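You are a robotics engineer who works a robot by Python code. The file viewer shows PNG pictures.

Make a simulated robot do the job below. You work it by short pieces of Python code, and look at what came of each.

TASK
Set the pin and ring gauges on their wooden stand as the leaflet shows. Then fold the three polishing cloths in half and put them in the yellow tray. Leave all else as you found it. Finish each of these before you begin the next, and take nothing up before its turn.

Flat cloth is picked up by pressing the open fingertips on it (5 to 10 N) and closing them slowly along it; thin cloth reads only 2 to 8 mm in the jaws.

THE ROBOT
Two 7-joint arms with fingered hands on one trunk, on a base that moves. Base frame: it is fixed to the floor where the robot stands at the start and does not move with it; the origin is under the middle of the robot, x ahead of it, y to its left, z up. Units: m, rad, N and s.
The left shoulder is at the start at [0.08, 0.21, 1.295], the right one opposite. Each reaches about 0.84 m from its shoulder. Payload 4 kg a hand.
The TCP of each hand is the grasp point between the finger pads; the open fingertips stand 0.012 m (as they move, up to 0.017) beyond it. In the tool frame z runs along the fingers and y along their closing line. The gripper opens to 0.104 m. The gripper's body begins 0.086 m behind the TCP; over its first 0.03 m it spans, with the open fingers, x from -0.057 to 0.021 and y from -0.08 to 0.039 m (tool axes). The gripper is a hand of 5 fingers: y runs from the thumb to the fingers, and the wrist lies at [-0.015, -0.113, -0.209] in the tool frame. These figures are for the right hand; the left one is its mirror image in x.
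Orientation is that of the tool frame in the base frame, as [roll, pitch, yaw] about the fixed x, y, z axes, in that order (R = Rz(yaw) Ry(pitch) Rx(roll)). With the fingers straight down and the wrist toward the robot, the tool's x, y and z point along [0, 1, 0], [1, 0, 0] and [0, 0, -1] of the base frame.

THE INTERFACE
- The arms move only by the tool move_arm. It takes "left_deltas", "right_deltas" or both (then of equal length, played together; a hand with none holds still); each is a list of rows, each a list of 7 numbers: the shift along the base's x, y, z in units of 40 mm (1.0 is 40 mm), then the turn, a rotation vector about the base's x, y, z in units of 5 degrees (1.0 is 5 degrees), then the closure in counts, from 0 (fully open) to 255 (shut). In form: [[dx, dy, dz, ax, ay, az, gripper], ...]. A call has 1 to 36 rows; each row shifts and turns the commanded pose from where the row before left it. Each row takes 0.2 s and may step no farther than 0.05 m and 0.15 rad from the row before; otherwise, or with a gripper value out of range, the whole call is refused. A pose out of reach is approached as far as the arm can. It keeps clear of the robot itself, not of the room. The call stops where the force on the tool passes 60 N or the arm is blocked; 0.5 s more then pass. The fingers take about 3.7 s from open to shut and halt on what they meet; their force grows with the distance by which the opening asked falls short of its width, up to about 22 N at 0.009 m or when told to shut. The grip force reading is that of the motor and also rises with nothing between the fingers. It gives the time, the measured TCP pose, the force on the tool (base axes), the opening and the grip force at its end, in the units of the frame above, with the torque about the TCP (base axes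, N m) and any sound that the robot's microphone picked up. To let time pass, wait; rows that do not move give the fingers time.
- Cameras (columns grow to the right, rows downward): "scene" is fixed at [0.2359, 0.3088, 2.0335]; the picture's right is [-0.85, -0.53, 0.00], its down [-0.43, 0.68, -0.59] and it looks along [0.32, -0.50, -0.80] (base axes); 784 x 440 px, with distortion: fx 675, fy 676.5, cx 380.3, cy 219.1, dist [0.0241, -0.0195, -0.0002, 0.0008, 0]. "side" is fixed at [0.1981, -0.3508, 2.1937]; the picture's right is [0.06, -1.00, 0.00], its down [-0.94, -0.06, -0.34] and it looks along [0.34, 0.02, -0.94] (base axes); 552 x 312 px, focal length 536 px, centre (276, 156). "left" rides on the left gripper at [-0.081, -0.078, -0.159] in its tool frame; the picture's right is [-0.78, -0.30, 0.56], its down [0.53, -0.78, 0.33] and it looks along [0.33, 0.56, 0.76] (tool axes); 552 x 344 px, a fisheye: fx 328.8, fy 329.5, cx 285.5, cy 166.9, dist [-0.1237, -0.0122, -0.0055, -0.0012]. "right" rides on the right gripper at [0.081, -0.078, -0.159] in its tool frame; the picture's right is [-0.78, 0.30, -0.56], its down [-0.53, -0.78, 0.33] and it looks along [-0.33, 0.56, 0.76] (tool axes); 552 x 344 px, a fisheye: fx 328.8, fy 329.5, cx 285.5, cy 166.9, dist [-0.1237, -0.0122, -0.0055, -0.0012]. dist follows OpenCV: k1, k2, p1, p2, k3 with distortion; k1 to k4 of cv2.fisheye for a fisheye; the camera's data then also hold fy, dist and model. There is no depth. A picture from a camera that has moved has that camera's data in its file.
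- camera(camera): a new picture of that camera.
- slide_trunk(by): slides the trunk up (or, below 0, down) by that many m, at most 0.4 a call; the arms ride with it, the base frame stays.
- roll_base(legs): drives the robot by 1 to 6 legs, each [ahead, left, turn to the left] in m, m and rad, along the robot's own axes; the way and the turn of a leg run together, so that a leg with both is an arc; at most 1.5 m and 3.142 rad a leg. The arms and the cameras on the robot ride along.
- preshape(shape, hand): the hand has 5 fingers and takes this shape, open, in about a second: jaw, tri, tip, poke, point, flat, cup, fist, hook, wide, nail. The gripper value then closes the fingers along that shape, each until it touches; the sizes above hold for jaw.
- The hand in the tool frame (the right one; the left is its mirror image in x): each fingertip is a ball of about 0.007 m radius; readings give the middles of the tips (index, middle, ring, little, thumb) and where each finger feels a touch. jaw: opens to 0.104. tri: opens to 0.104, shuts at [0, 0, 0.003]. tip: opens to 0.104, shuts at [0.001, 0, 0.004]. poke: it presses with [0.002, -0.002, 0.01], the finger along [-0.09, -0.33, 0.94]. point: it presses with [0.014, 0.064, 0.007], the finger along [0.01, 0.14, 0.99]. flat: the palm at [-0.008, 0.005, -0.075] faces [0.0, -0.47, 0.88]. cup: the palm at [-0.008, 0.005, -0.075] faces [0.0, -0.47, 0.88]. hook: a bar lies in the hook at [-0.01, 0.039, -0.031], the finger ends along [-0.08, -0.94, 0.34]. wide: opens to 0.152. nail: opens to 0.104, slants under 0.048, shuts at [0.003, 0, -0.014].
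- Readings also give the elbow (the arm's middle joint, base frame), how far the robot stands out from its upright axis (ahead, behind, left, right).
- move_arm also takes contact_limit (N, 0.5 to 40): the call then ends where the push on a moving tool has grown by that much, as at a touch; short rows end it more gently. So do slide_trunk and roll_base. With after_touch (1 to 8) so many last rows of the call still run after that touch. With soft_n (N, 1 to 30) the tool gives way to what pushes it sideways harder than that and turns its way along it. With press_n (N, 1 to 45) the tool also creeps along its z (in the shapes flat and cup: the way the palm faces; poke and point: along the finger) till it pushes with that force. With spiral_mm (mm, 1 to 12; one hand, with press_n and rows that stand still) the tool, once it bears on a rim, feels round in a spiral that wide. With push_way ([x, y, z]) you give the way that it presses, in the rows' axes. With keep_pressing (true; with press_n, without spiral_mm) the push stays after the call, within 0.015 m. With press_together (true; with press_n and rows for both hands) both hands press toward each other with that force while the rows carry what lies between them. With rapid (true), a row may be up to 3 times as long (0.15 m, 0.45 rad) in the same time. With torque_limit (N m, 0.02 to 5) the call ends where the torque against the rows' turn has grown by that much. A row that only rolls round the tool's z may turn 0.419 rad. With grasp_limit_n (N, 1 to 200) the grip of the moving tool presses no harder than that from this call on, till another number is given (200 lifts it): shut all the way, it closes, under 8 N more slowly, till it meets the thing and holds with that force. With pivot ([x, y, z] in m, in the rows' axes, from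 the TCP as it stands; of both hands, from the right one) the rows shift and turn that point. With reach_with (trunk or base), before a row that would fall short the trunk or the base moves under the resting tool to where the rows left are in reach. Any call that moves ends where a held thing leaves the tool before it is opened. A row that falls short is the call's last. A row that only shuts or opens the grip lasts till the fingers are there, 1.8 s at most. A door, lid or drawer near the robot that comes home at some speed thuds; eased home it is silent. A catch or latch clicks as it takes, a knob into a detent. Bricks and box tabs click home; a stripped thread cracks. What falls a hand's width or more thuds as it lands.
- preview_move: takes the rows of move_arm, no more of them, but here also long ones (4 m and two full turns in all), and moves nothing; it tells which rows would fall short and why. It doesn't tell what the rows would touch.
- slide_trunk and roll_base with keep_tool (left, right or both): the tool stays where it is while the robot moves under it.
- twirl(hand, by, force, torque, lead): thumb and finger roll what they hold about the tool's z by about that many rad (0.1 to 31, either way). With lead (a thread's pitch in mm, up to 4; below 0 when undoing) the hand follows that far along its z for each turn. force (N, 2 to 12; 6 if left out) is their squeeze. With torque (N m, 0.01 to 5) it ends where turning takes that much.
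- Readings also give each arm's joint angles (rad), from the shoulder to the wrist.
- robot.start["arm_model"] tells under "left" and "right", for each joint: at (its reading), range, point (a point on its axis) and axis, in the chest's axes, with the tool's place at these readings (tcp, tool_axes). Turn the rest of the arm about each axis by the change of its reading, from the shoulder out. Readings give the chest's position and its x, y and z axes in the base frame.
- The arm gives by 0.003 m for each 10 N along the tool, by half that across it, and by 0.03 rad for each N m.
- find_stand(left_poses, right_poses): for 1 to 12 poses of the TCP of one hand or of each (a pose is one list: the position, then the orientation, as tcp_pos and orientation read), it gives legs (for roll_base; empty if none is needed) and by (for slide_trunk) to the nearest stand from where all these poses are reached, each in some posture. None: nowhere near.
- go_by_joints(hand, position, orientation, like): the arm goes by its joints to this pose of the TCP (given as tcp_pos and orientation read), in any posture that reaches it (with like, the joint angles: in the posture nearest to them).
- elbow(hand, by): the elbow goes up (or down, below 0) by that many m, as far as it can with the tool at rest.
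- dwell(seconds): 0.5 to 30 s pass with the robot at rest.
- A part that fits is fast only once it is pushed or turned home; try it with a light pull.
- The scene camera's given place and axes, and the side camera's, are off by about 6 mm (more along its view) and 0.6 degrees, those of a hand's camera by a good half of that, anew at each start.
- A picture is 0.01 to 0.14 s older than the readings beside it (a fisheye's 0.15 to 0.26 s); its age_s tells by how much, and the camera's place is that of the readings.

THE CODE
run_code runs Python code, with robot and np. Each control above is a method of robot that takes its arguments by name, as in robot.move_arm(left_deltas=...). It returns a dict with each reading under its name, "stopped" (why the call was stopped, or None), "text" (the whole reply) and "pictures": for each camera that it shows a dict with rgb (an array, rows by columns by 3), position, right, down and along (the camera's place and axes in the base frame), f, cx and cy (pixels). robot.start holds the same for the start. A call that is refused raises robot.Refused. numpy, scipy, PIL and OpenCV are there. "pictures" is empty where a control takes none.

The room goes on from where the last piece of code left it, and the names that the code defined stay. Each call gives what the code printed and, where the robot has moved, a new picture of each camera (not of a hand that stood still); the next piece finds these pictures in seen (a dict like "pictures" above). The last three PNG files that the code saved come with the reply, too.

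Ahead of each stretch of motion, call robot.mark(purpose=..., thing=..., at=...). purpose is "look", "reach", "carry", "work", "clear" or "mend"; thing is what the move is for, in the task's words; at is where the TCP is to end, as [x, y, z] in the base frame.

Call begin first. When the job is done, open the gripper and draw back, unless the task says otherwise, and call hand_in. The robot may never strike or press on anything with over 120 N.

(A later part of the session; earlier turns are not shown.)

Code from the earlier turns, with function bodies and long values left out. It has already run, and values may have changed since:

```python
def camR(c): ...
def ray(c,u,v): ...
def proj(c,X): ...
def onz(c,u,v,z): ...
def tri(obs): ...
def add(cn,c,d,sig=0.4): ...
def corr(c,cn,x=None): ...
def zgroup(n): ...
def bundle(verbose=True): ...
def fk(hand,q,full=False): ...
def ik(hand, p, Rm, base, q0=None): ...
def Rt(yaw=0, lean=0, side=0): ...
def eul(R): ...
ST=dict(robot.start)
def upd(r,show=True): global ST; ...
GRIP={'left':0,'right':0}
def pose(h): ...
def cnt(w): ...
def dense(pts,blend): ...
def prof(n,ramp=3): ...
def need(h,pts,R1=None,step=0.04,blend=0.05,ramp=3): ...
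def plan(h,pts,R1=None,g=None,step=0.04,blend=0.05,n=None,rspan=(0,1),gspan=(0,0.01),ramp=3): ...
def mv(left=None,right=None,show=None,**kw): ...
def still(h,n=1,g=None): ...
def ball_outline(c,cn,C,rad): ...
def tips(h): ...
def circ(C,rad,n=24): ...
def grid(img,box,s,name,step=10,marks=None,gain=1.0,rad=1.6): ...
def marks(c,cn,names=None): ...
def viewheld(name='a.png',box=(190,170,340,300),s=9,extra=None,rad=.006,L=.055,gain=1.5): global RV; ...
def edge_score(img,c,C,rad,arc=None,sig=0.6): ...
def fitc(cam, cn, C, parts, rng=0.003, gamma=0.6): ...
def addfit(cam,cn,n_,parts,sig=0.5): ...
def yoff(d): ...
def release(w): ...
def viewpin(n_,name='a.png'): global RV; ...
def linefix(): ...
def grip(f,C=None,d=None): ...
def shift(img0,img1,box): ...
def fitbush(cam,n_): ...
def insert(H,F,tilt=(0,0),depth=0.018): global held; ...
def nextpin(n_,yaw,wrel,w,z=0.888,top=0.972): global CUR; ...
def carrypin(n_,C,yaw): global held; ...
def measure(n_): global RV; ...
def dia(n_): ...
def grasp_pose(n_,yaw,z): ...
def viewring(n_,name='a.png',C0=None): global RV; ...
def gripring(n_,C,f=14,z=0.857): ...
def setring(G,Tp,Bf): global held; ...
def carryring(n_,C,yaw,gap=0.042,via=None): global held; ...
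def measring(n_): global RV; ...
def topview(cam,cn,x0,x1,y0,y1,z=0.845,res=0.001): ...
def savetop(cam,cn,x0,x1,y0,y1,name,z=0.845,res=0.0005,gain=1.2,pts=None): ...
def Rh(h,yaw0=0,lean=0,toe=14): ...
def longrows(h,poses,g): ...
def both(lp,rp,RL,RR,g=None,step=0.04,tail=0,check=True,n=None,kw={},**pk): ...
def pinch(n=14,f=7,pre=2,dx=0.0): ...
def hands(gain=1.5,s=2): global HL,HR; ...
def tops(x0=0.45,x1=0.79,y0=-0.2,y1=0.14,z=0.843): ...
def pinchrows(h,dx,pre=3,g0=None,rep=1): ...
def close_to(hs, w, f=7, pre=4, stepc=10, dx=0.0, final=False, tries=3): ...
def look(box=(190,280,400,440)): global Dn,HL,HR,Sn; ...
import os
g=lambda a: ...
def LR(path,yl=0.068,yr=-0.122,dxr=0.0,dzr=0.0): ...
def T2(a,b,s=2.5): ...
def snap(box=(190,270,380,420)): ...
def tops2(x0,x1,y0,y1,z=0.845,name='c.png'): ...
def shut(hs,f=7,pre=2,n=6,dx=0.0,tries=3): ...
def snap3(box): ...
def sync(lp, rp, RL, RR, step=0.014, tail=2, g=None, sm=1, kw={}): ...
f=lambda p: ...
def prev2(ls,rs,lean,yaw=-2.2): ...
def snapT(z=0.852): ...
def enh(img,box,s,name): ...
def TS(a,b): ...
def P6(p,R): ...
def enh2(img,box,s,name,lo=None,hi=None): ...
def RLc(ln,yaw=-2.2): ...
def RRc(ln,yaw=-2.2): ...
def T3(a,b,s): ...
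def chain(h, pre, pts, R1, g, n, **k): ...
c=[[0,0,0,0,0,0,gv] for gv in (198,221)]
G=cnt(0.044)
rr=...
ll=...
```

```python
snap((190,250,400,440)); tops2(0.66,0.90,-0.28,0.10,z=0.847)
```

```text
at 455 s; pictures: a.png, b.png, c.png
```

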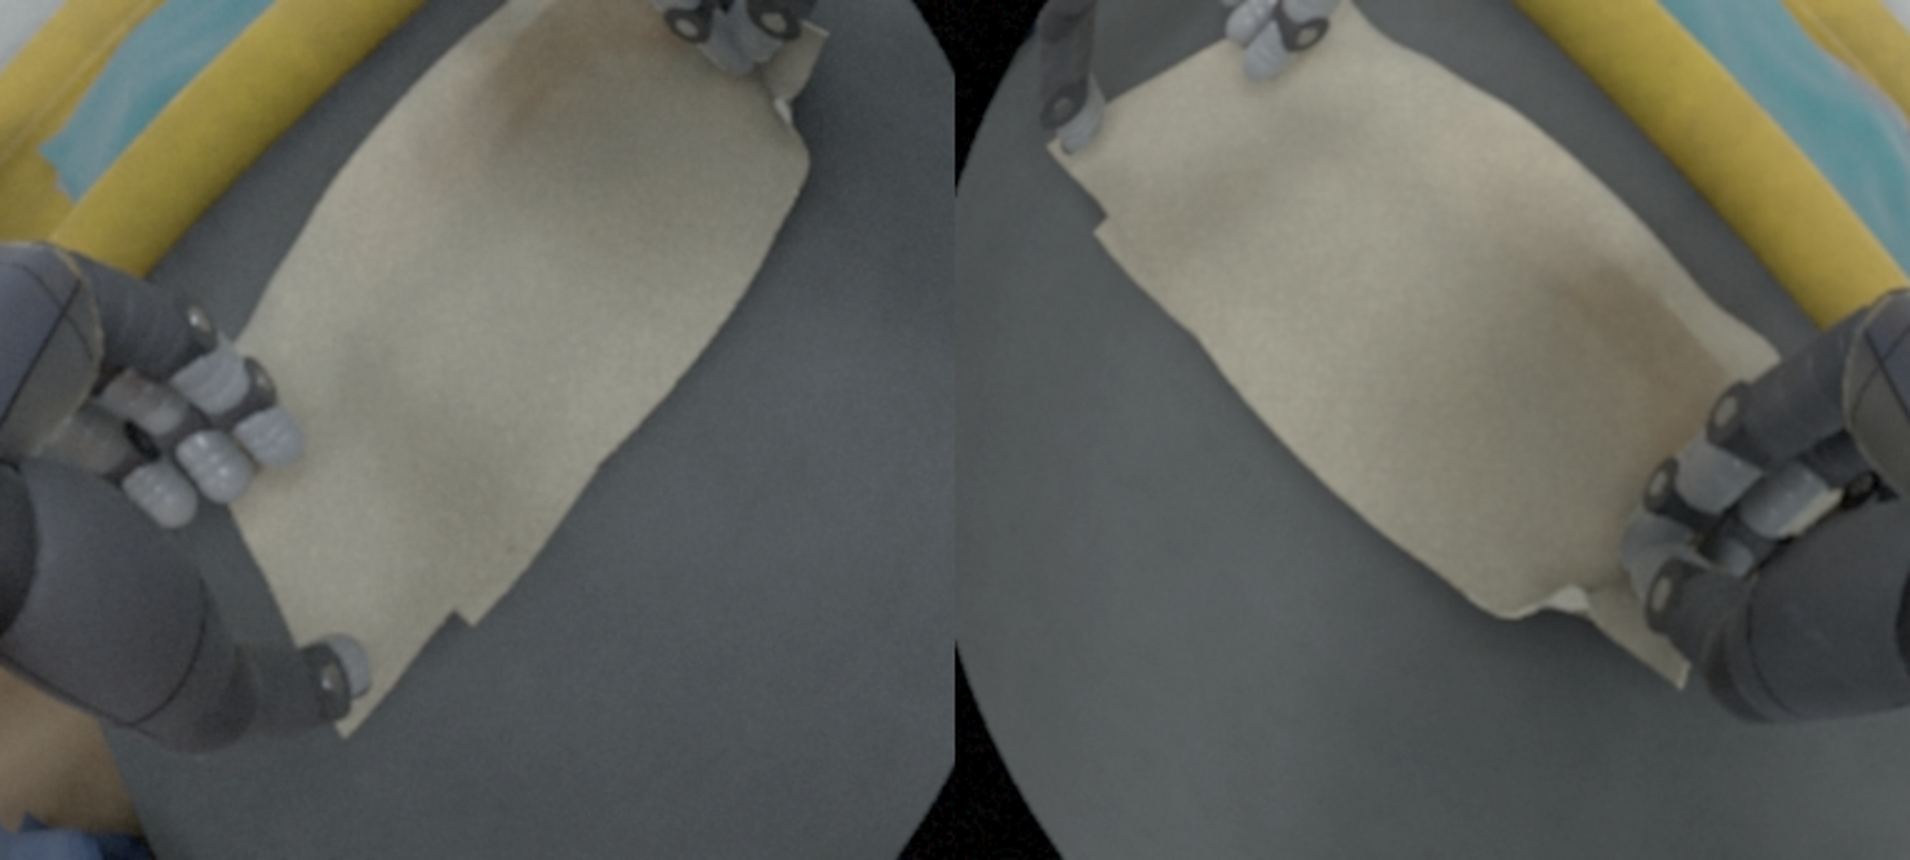

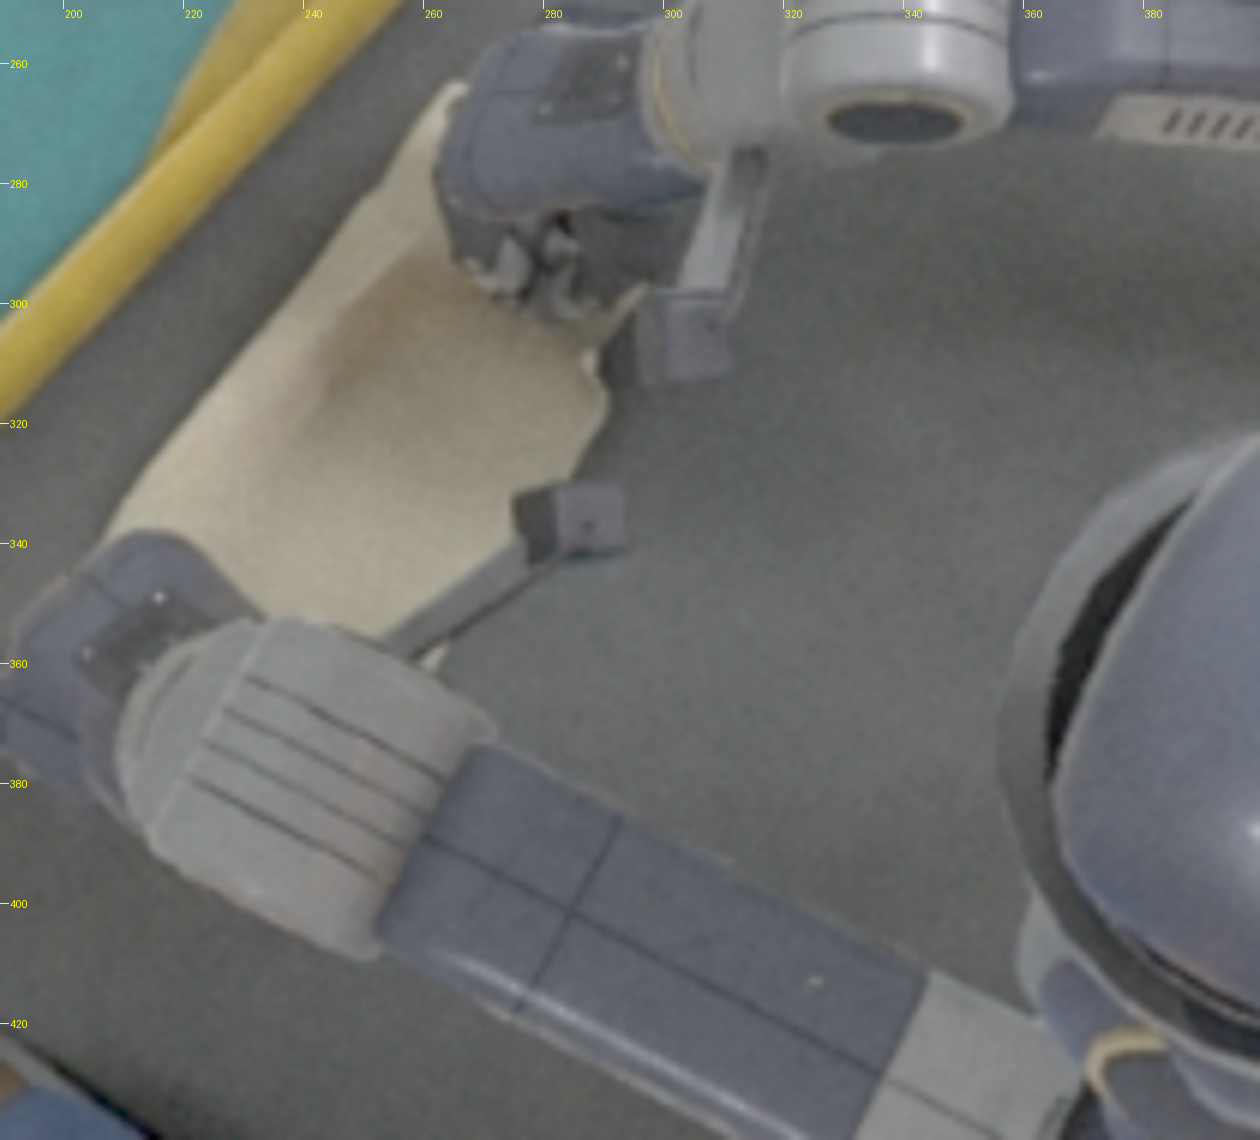

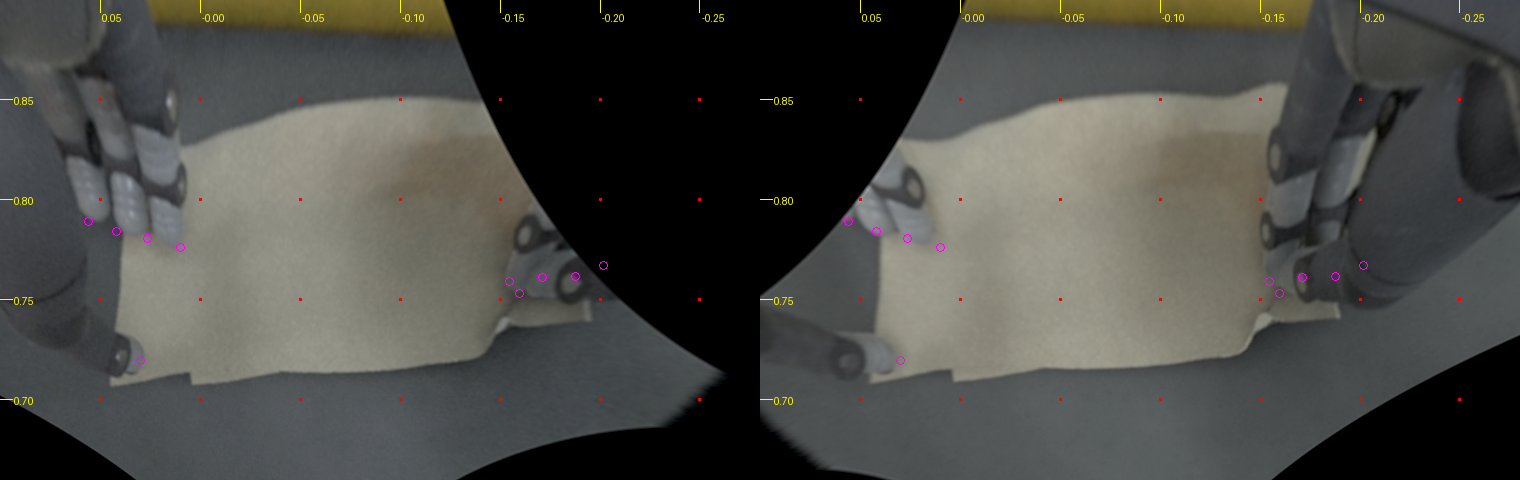

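```python
robot.mark(purpose='reach',thing='cream polishing cloth, left end of its edge',at=[0.746,0.021,0.853])
p,R=pose('left')
tgt=np.array([0.7465,0.0212,0.8545])
d=(tgt-p)/0.04
rows=[[d[0]*0.6,d[1]*0.6,d[2]*0.4,0,0,0,GRIP['left']],[d[0]*0.4,d[1]*0.4,d[2]*0.6,0,0,0,GRIP['left']]]+still('left',4)
r=mv(left=rows,press_n=9.5)
print(r['text'])
```

```text
stopped: None | t 457.1
left [0.747  0.021  0.8535] [ 3.094 -0.016  1.331] F [-1.1, -1.1, 8.6] T [0.29, 0.3, 0.16] w 0.044 gf 0.0
   left_mean force : [-0.77, -1.13, 11.03]
   right_mean force : [-0.35, 0.43, -0.37]
   left joints allow a turn about the tool's z of : [3.316, -3.665]
   stops so far : 1, the hardest at 91 N
clock: 457.1
left_tcp_pos: [0.747, 0.021, 0.8535]
left_orientation: [3.094, -0.016, 1.331]
left_wrist_force: [-1.1, -1.1, 8.6]
left_mean force: [-0.77, -1.13, 11.03]
left_wrist_torque: [0.29, 0.3, 0.16]
left_gripper_width: 0.044
left_grasp_force: 0.0
left_shape: jaw
left_fingertips: [[-0.0057, 0.0289, 0.0045], [0.0113, 0.0295, 0.0041], [0.0273, 0.0296, 0.0005], [0.0423, 0.0314, -0.0116], [0.0, -0.0304, 0.0031]]
left_joint angles: [0.197, -0.012, -0.07, 1.758, 0.244, -1.094, -0.407]
left_elbow: [0.339, 0.026, 0.986]
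right_tcp_pos: [0.7515, -0.1631, 0.8607]
right_orientation: [3.11, 0.009, 1.813]
right_wrist_force: [-0.2, 0.5, -0.5]
right_mean force: [-0.35, 0.43, -0.37]
right_wrist_torque: [0.16, -0.02, -0.1]
right_gripper_width: 0.0032
right_grasp_force: 21.9
right_shape: jaw
right_fingertips: [[0.0061, 0.0089, 0.0042], [-0.0106, 0.0072, 0.003], [-0.0265, 0.0036, 0.0001], [-0.0419, 0.0053, -0.0117], [0.0017, 0.0033, -0.0004]]
right_joint angles: [-0.56, 0.211, -0.044, 1.559, -0.243, -1.138, 0.386]
right_elbow: [0.398, -0.369, 0.988]
left joints allow a turn about the tool's z of: [3.316, -3.665]
trunk travel left (down, up): [-0.66, 0.18]
robot x, y, heading: [0.2823, -0.1809, -0.006]
stands out: [0.53, 0.27, 0.29, 0.3]
chest position: [0.2827, -0.1801, 1.2852]
chest axes: [[1.0, -0.0049, -0.0009], [0.0049, 1.0, -0.0001], [0.0009, 0.0001, 1.0]]
stops so far: 1, the hardest at 91 N
at 457 s; pictures: scene, left, side
```

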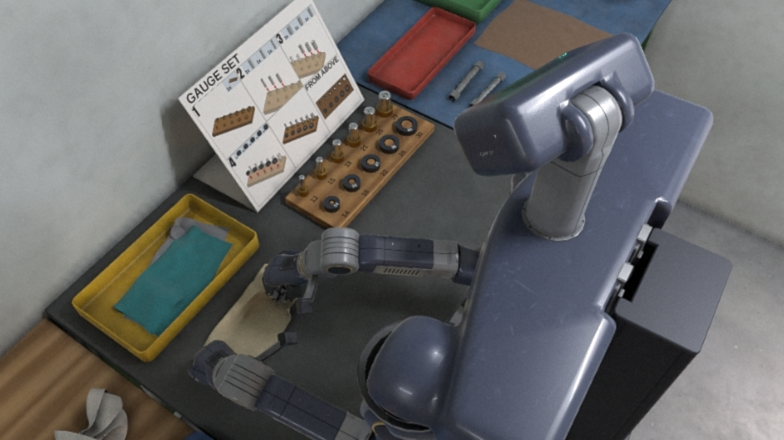

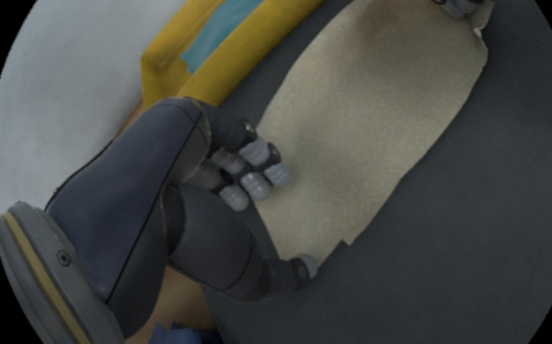

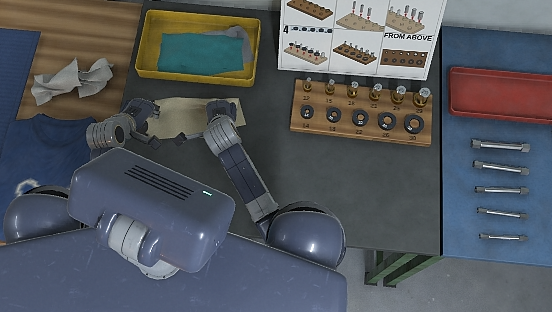

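```python
print(tips('left')); print([k for k in r.keys()]); 
snap((190,250,400,440)); tops2(0.66,0.90,-0.28,0.10,z=0.847)
```

```text
[[0.7739 0.0086 0.8503]
 [0.7785 0.025  0.851 ]
 [0.7822 0.0405 0.8548]
 [0.7869 0.0546 0.8673]
 [0.7177 0.0282 0.849 ]]
['stopped', 'text', 'clock', 'left_tcp_pos', 'left_orientation', 'left_wrist_force', 'left_mean force', 'left_wrist_torque', 'left_gripper_width', 'left_grasp_force', 'left_shape', 'left_fingertips', 'left_joint angles', 'left_elbow', 'right_tcp_pos', 'right_orientation', 'right_wrist_force', 'right_mean force', 'right_wrist_torque', 'right_gripper_width', 'right_grasp_force', 'right_shape', 'right_fingertips', 'right_joint angles', 'right_elbow', "left joints allow a turn about the tool's z of", 'trunk travel left (down, up)', 'robot x, y, heading', 'stands out', 'chest position', 'chest axes', 'stops so far', 'pictures']
at 457 s; pictures: a.png, b.png, c.png
```

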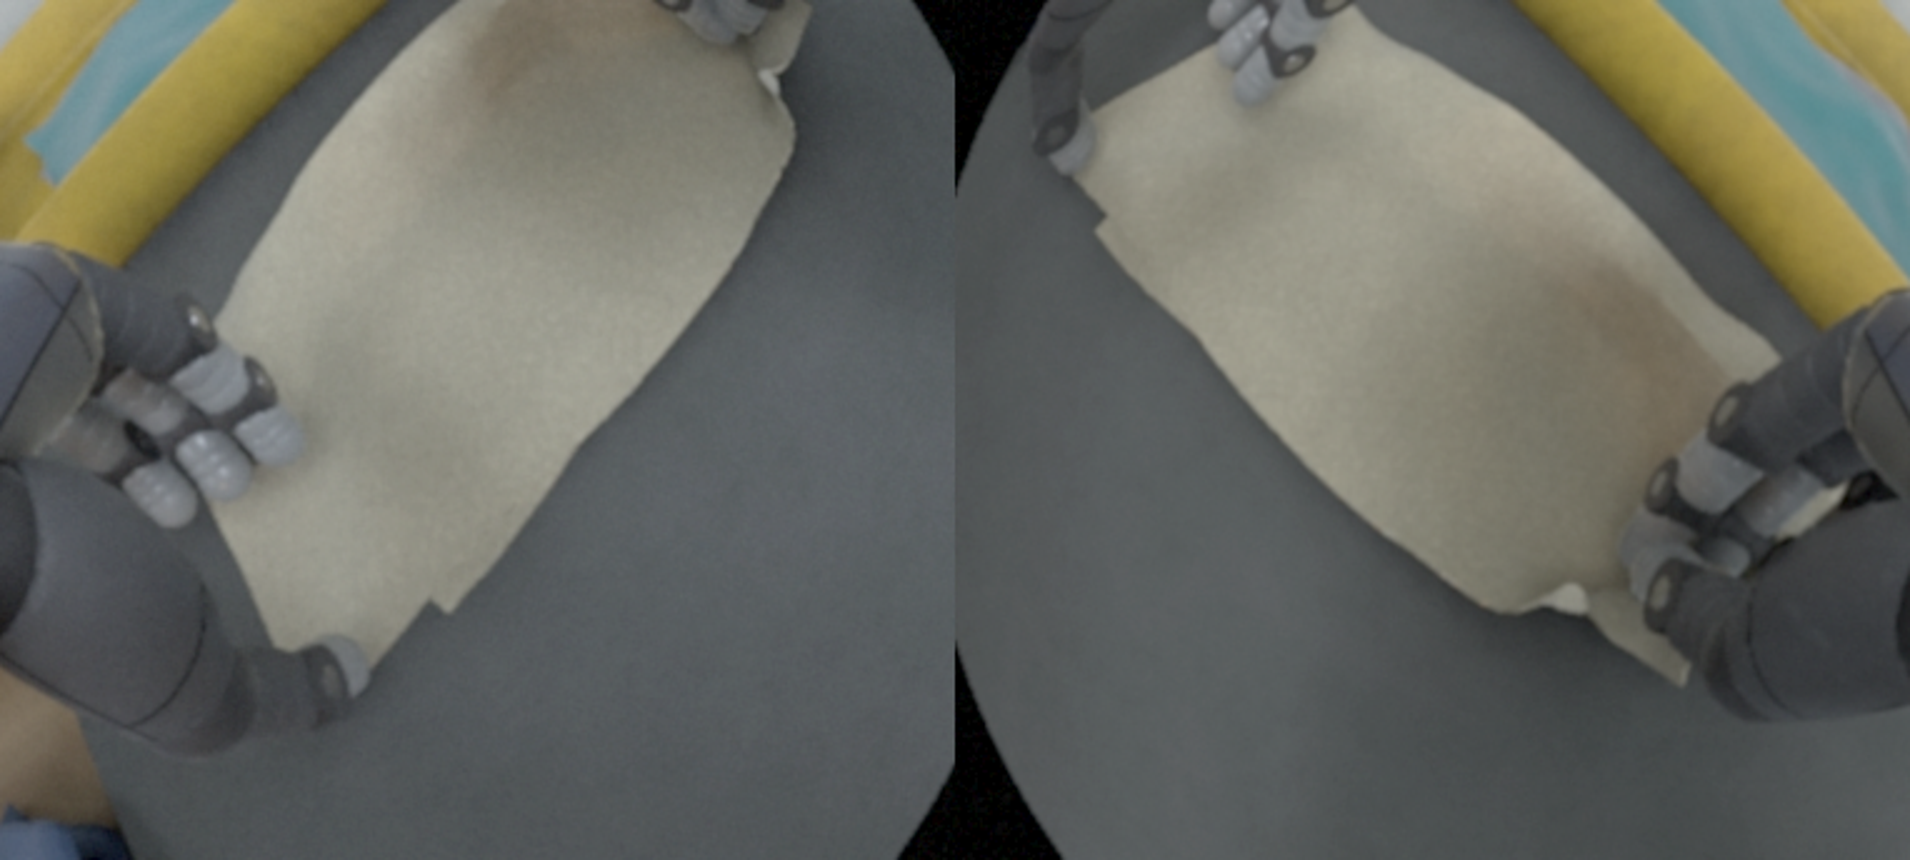

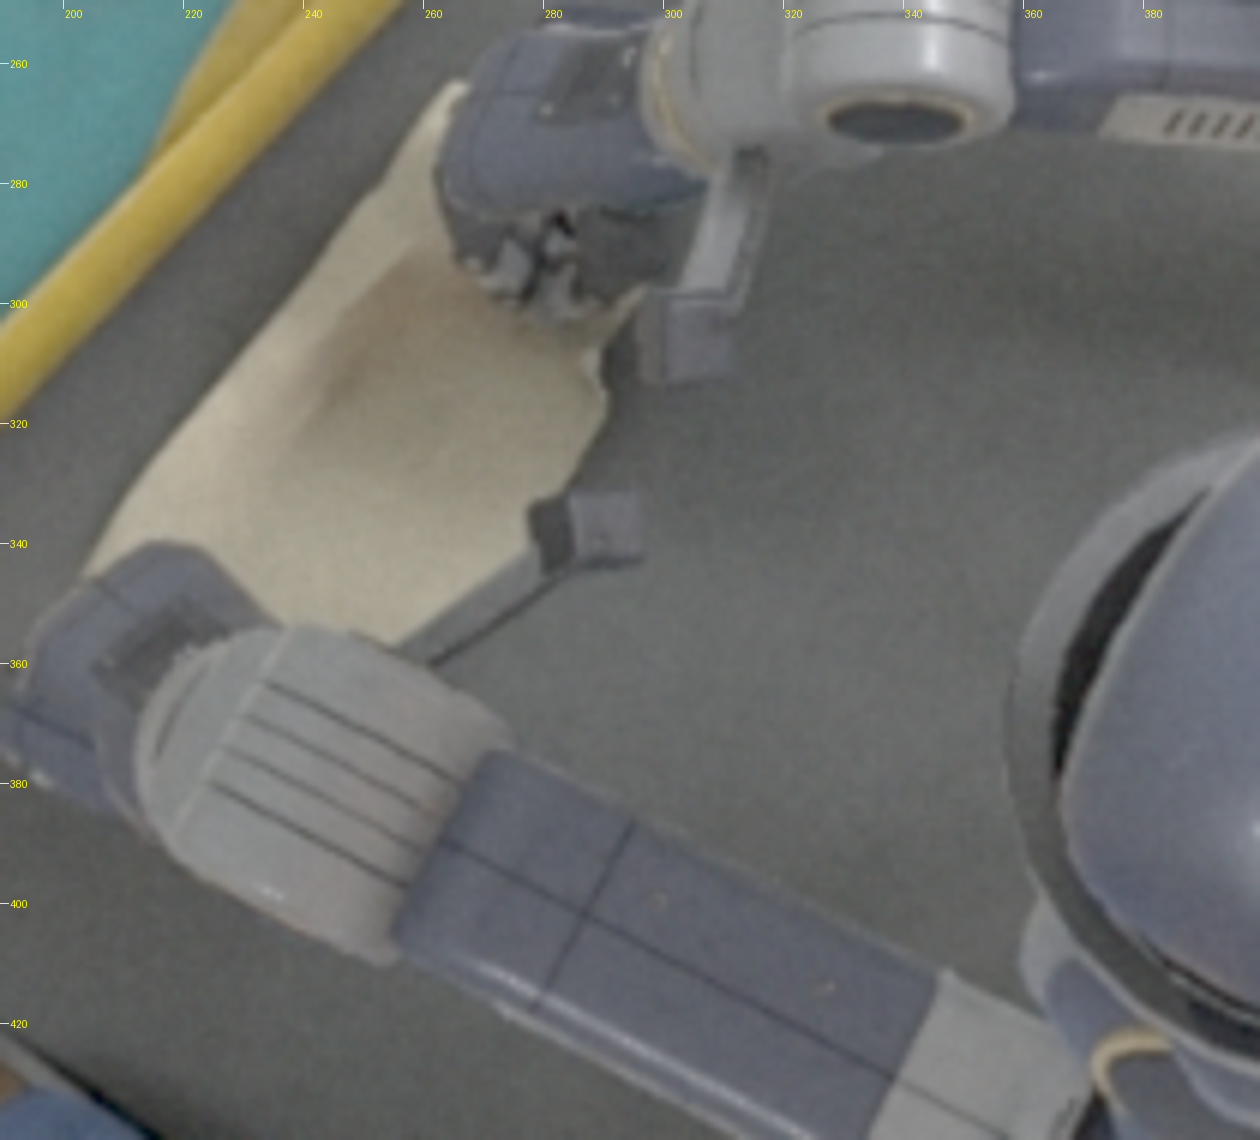

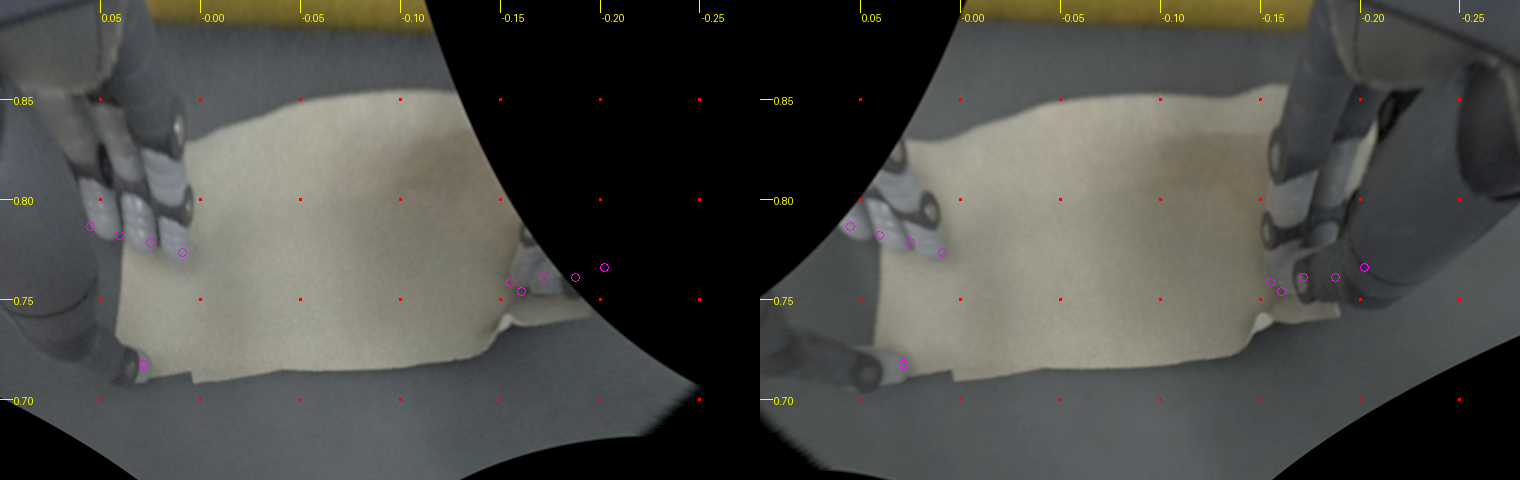

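```python
robot.mark(purpose='work',thing='cream polishing cloth, pinch its edge',at=[0.747,0.021,0.853])
print(pose('left')[1][:,2])
rows=[[0,0,0,0,0.1,0,GRIP['left']]]+still('left',2)
r=mv(left=rows,press_n=10)
print(tips('left'),pose('left')[1][:,2])
```

```text
[ 0.05    0.0042 -0.9987]
stopped: None | t 458.2
left [0.7473 0.021  0.8535] [ 3.103 -0.01   1.332] F [-1.5, -0.4, 10.7] T [0.25, 0.23, 0.12] w 0.0431 gf 0.0
   left_mean force : [-1.61, -0.54, 10.07]
   right_mean force : [-0.16, 0.48, -0.51]
   left joints allow a turn about the tool's z of : [3.316, -3.665]
   stops so far : 1, the hardest at 91 N
[[0.7742 0.0086 0.8501]
 [0.7788 0.025  0.8507]
 [0.7825 0.0405 0.8544]
 [0.7873 0.0547 0.8667]
 [0.7179 0.0282 0.8492]] [ 0.0399  0.0006 -0.9992]
at 458 s; pictures: scene, side
```

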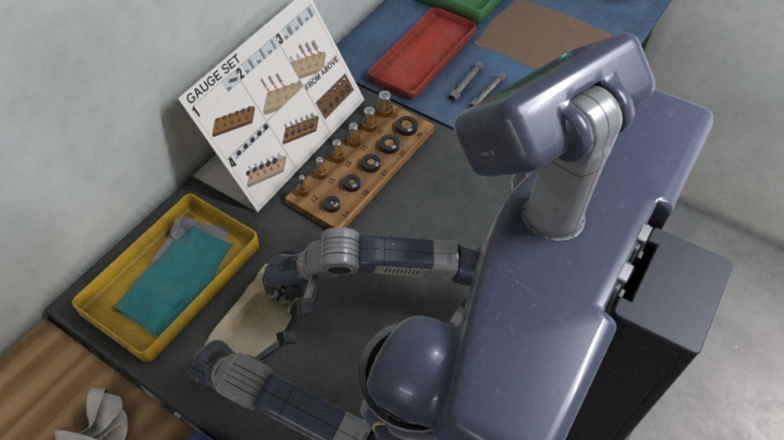

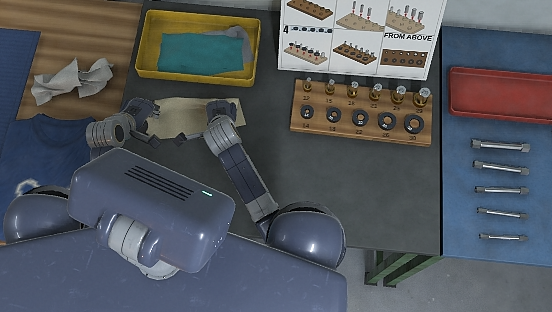

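```python
r=mv(left=[[0,0,0,0,0,0,221]],press_n=10)
print(tips('left'),pose('left')[1][:,2])
snap((190,250,400,440)); tops2(0.66,0.90,-0.28,0.10,z=0.847)
```

```text
stopped: None | t 460.5
left [0.7479 0.0205 0.8512] [ 3.091 -0.011  1.33 ] F [-0.2, -1.2, 10.0] T [0.23, 0.11, 0.02] w 0.015 gf 0.1
   left_touch : [None, None, None, None, [-0.0039, -0.0126, 0.0108]]
   left joints allow a turn about the tool's z of : [3.316, -3.665]
   stops so far : 1, the hardest at 91 N
[[0.7606 0.0114 0.8484]
 [0.7649 0.0272 0.8481]
 [0.7679 0.0445 0.8516]
 [0.7745 0.0586 0.8642]
 [0.7385 0.0219 0.8497]] [ 0.0517 -0.0014 -0.9987]
at 461 s; pictures: scene, left, side, a.png, b.png, c.png
```

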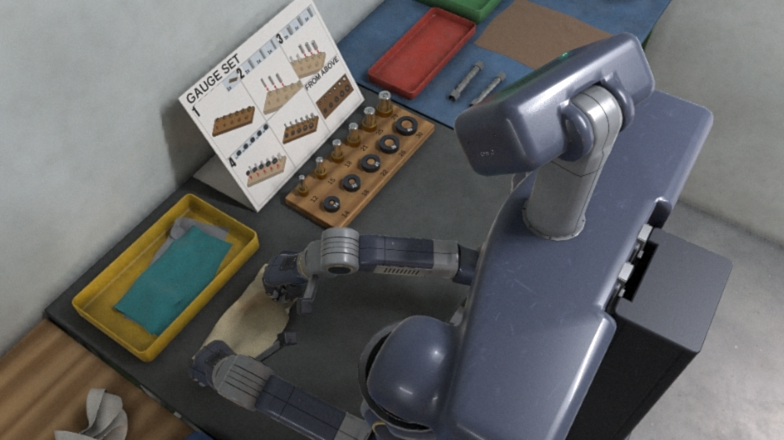

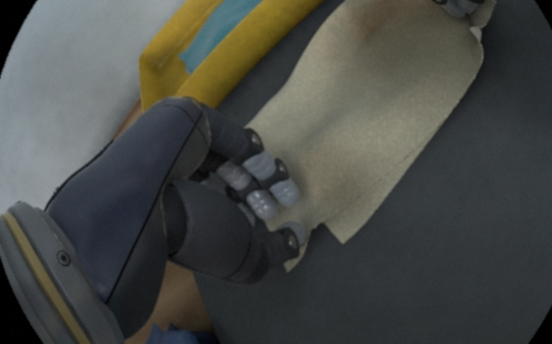

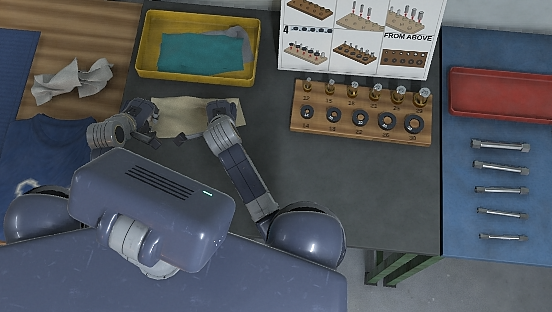

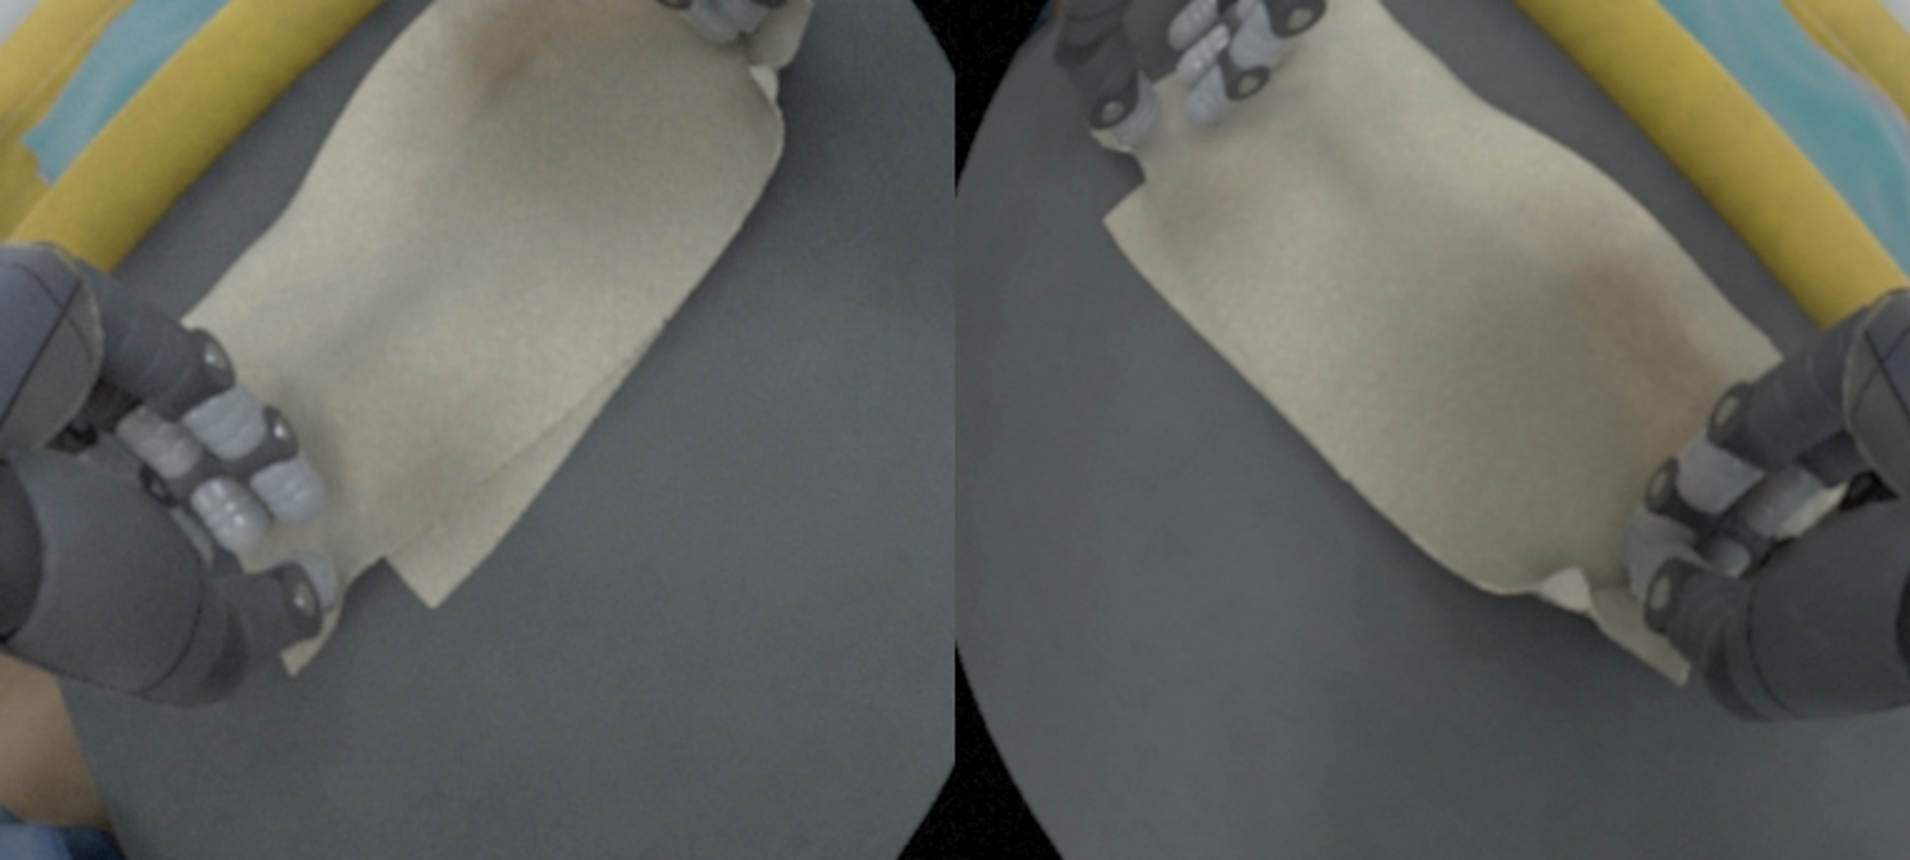

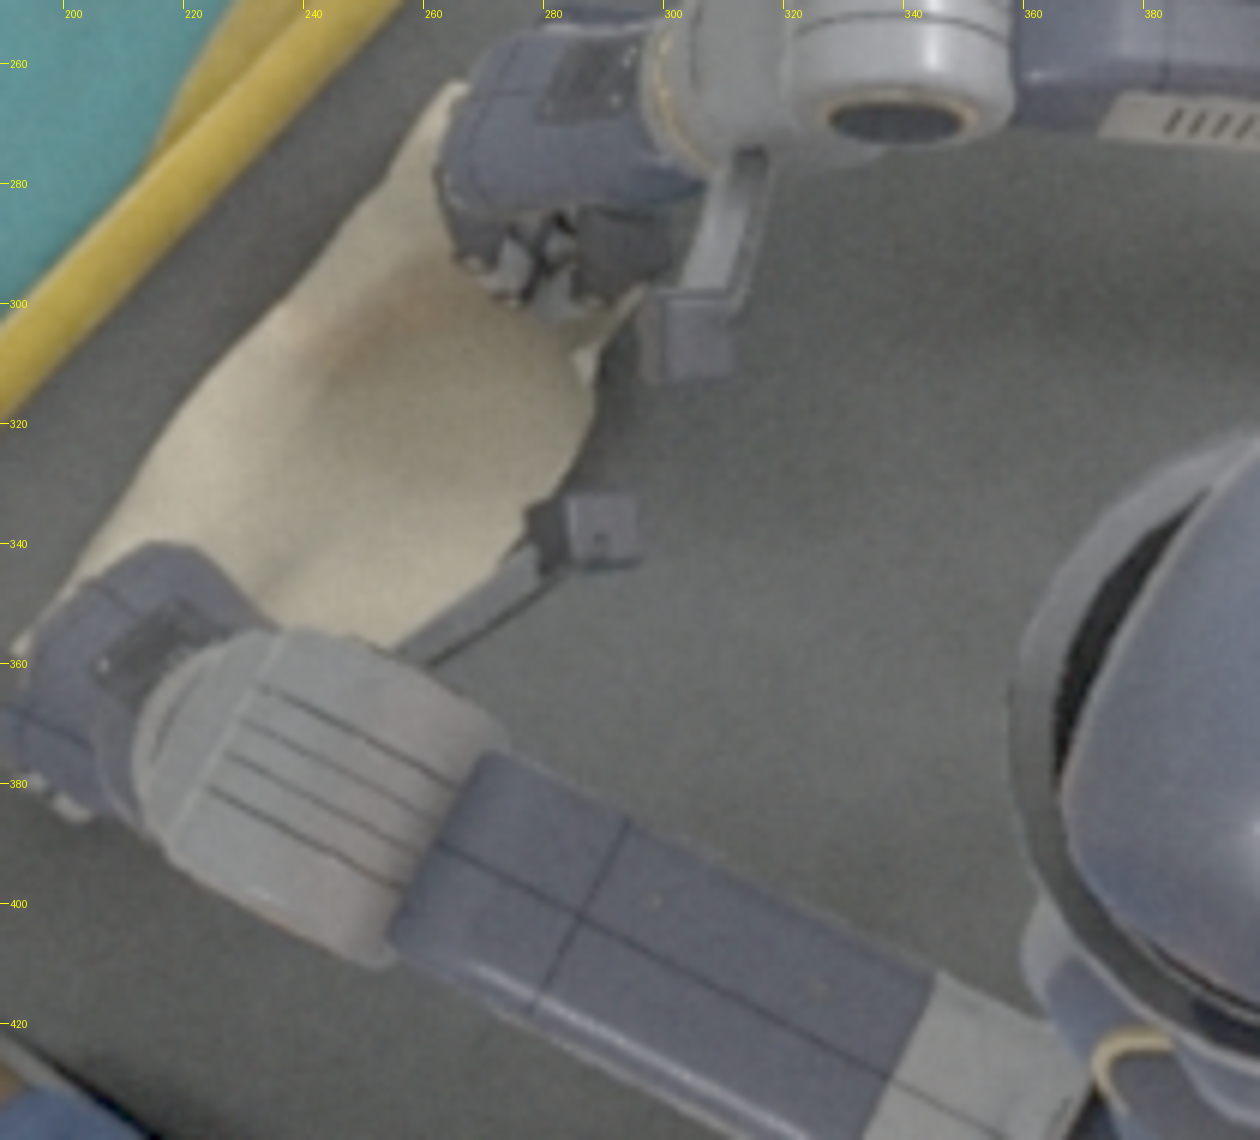

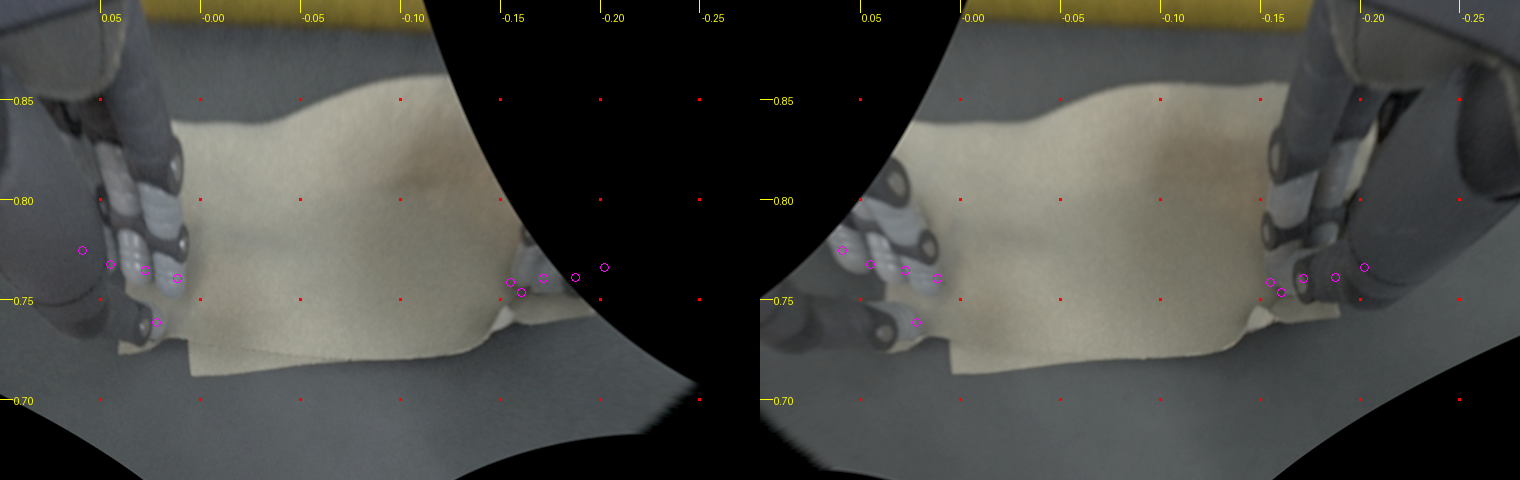

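```python
robot.mark(purpose='mend',thing='cream polishing cloth, pinch its edge again',at=[0.749,0.021,0.853])
r=mv(left=[[0,0,0.03,0,0,0,140]],press_n=6)
print(tips('left'),pose('left')[1][:,2])
r=mv(left=[[0,0,0,0,0.2,0,140]]+still('left',3,140),press_n=10)
print(tips('left'),pose('left')[1][:,2])
snap((190,250,400,440)); tops2(0.66,0.90,-0.28,0.10,z=0.847)
```

```text
stopped: None | t 461.6
left [0.7496 0.0204 0.8527] [ 3.098 -0.01   1.33 ] F [4.2, -2.3, 5.6] T [0.37, 0.15, -0.04] w 0.0646 gf 11.6
   left joints allow a turn about the tool's z of : [3.316, -3.665]
   stops so far : 1, the hardest at 91 N
[[0.7819 0.0066 0.8521]
 [0.7848 0.0224 0.8506]
 [0.7855 0.04   0.8534]
 [0.7914 0.0547 0.8662]
 [0.706  0.0308 0.8484]] [ 0.0447 -0.0007 -0.999 ]
stopped: stopped in row 3 (left hand): the held thing left the tool; the commanded pose is now the measured one | t 462.7
left [0.7508 0.0203 0.8531] [ 3.105 -0.003  1.332] F [3.0, -2.3, 3.9] T [0.2, -0.03, 0.1] w 0.0444 gf 0.0
   left_mean force : [1.76, -1.7, 6.17]
   right_mean force : [0.28, -0.39, 0.76]
   left joints allow a turn about the tool's z of : [3.316, -3.665]
   stops so far : 1, the hardest at 91 N
   stopped in row 3 (left hand) : the held thing left the tool; the commanded pose is now the measured one
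[[0.7825 0.0065 0.8509]
 [0.7825 0.0239 0.8503]
 [0.7867 0.04   0.8534]
 [0.792  0.0542 0.8657]
 [0.7252 0.026  0.8493]] [ 0.0363 -0.0057 -0.9993]
at 463 s; pictures: scene, left, side, a.png, b.png, c.png
```

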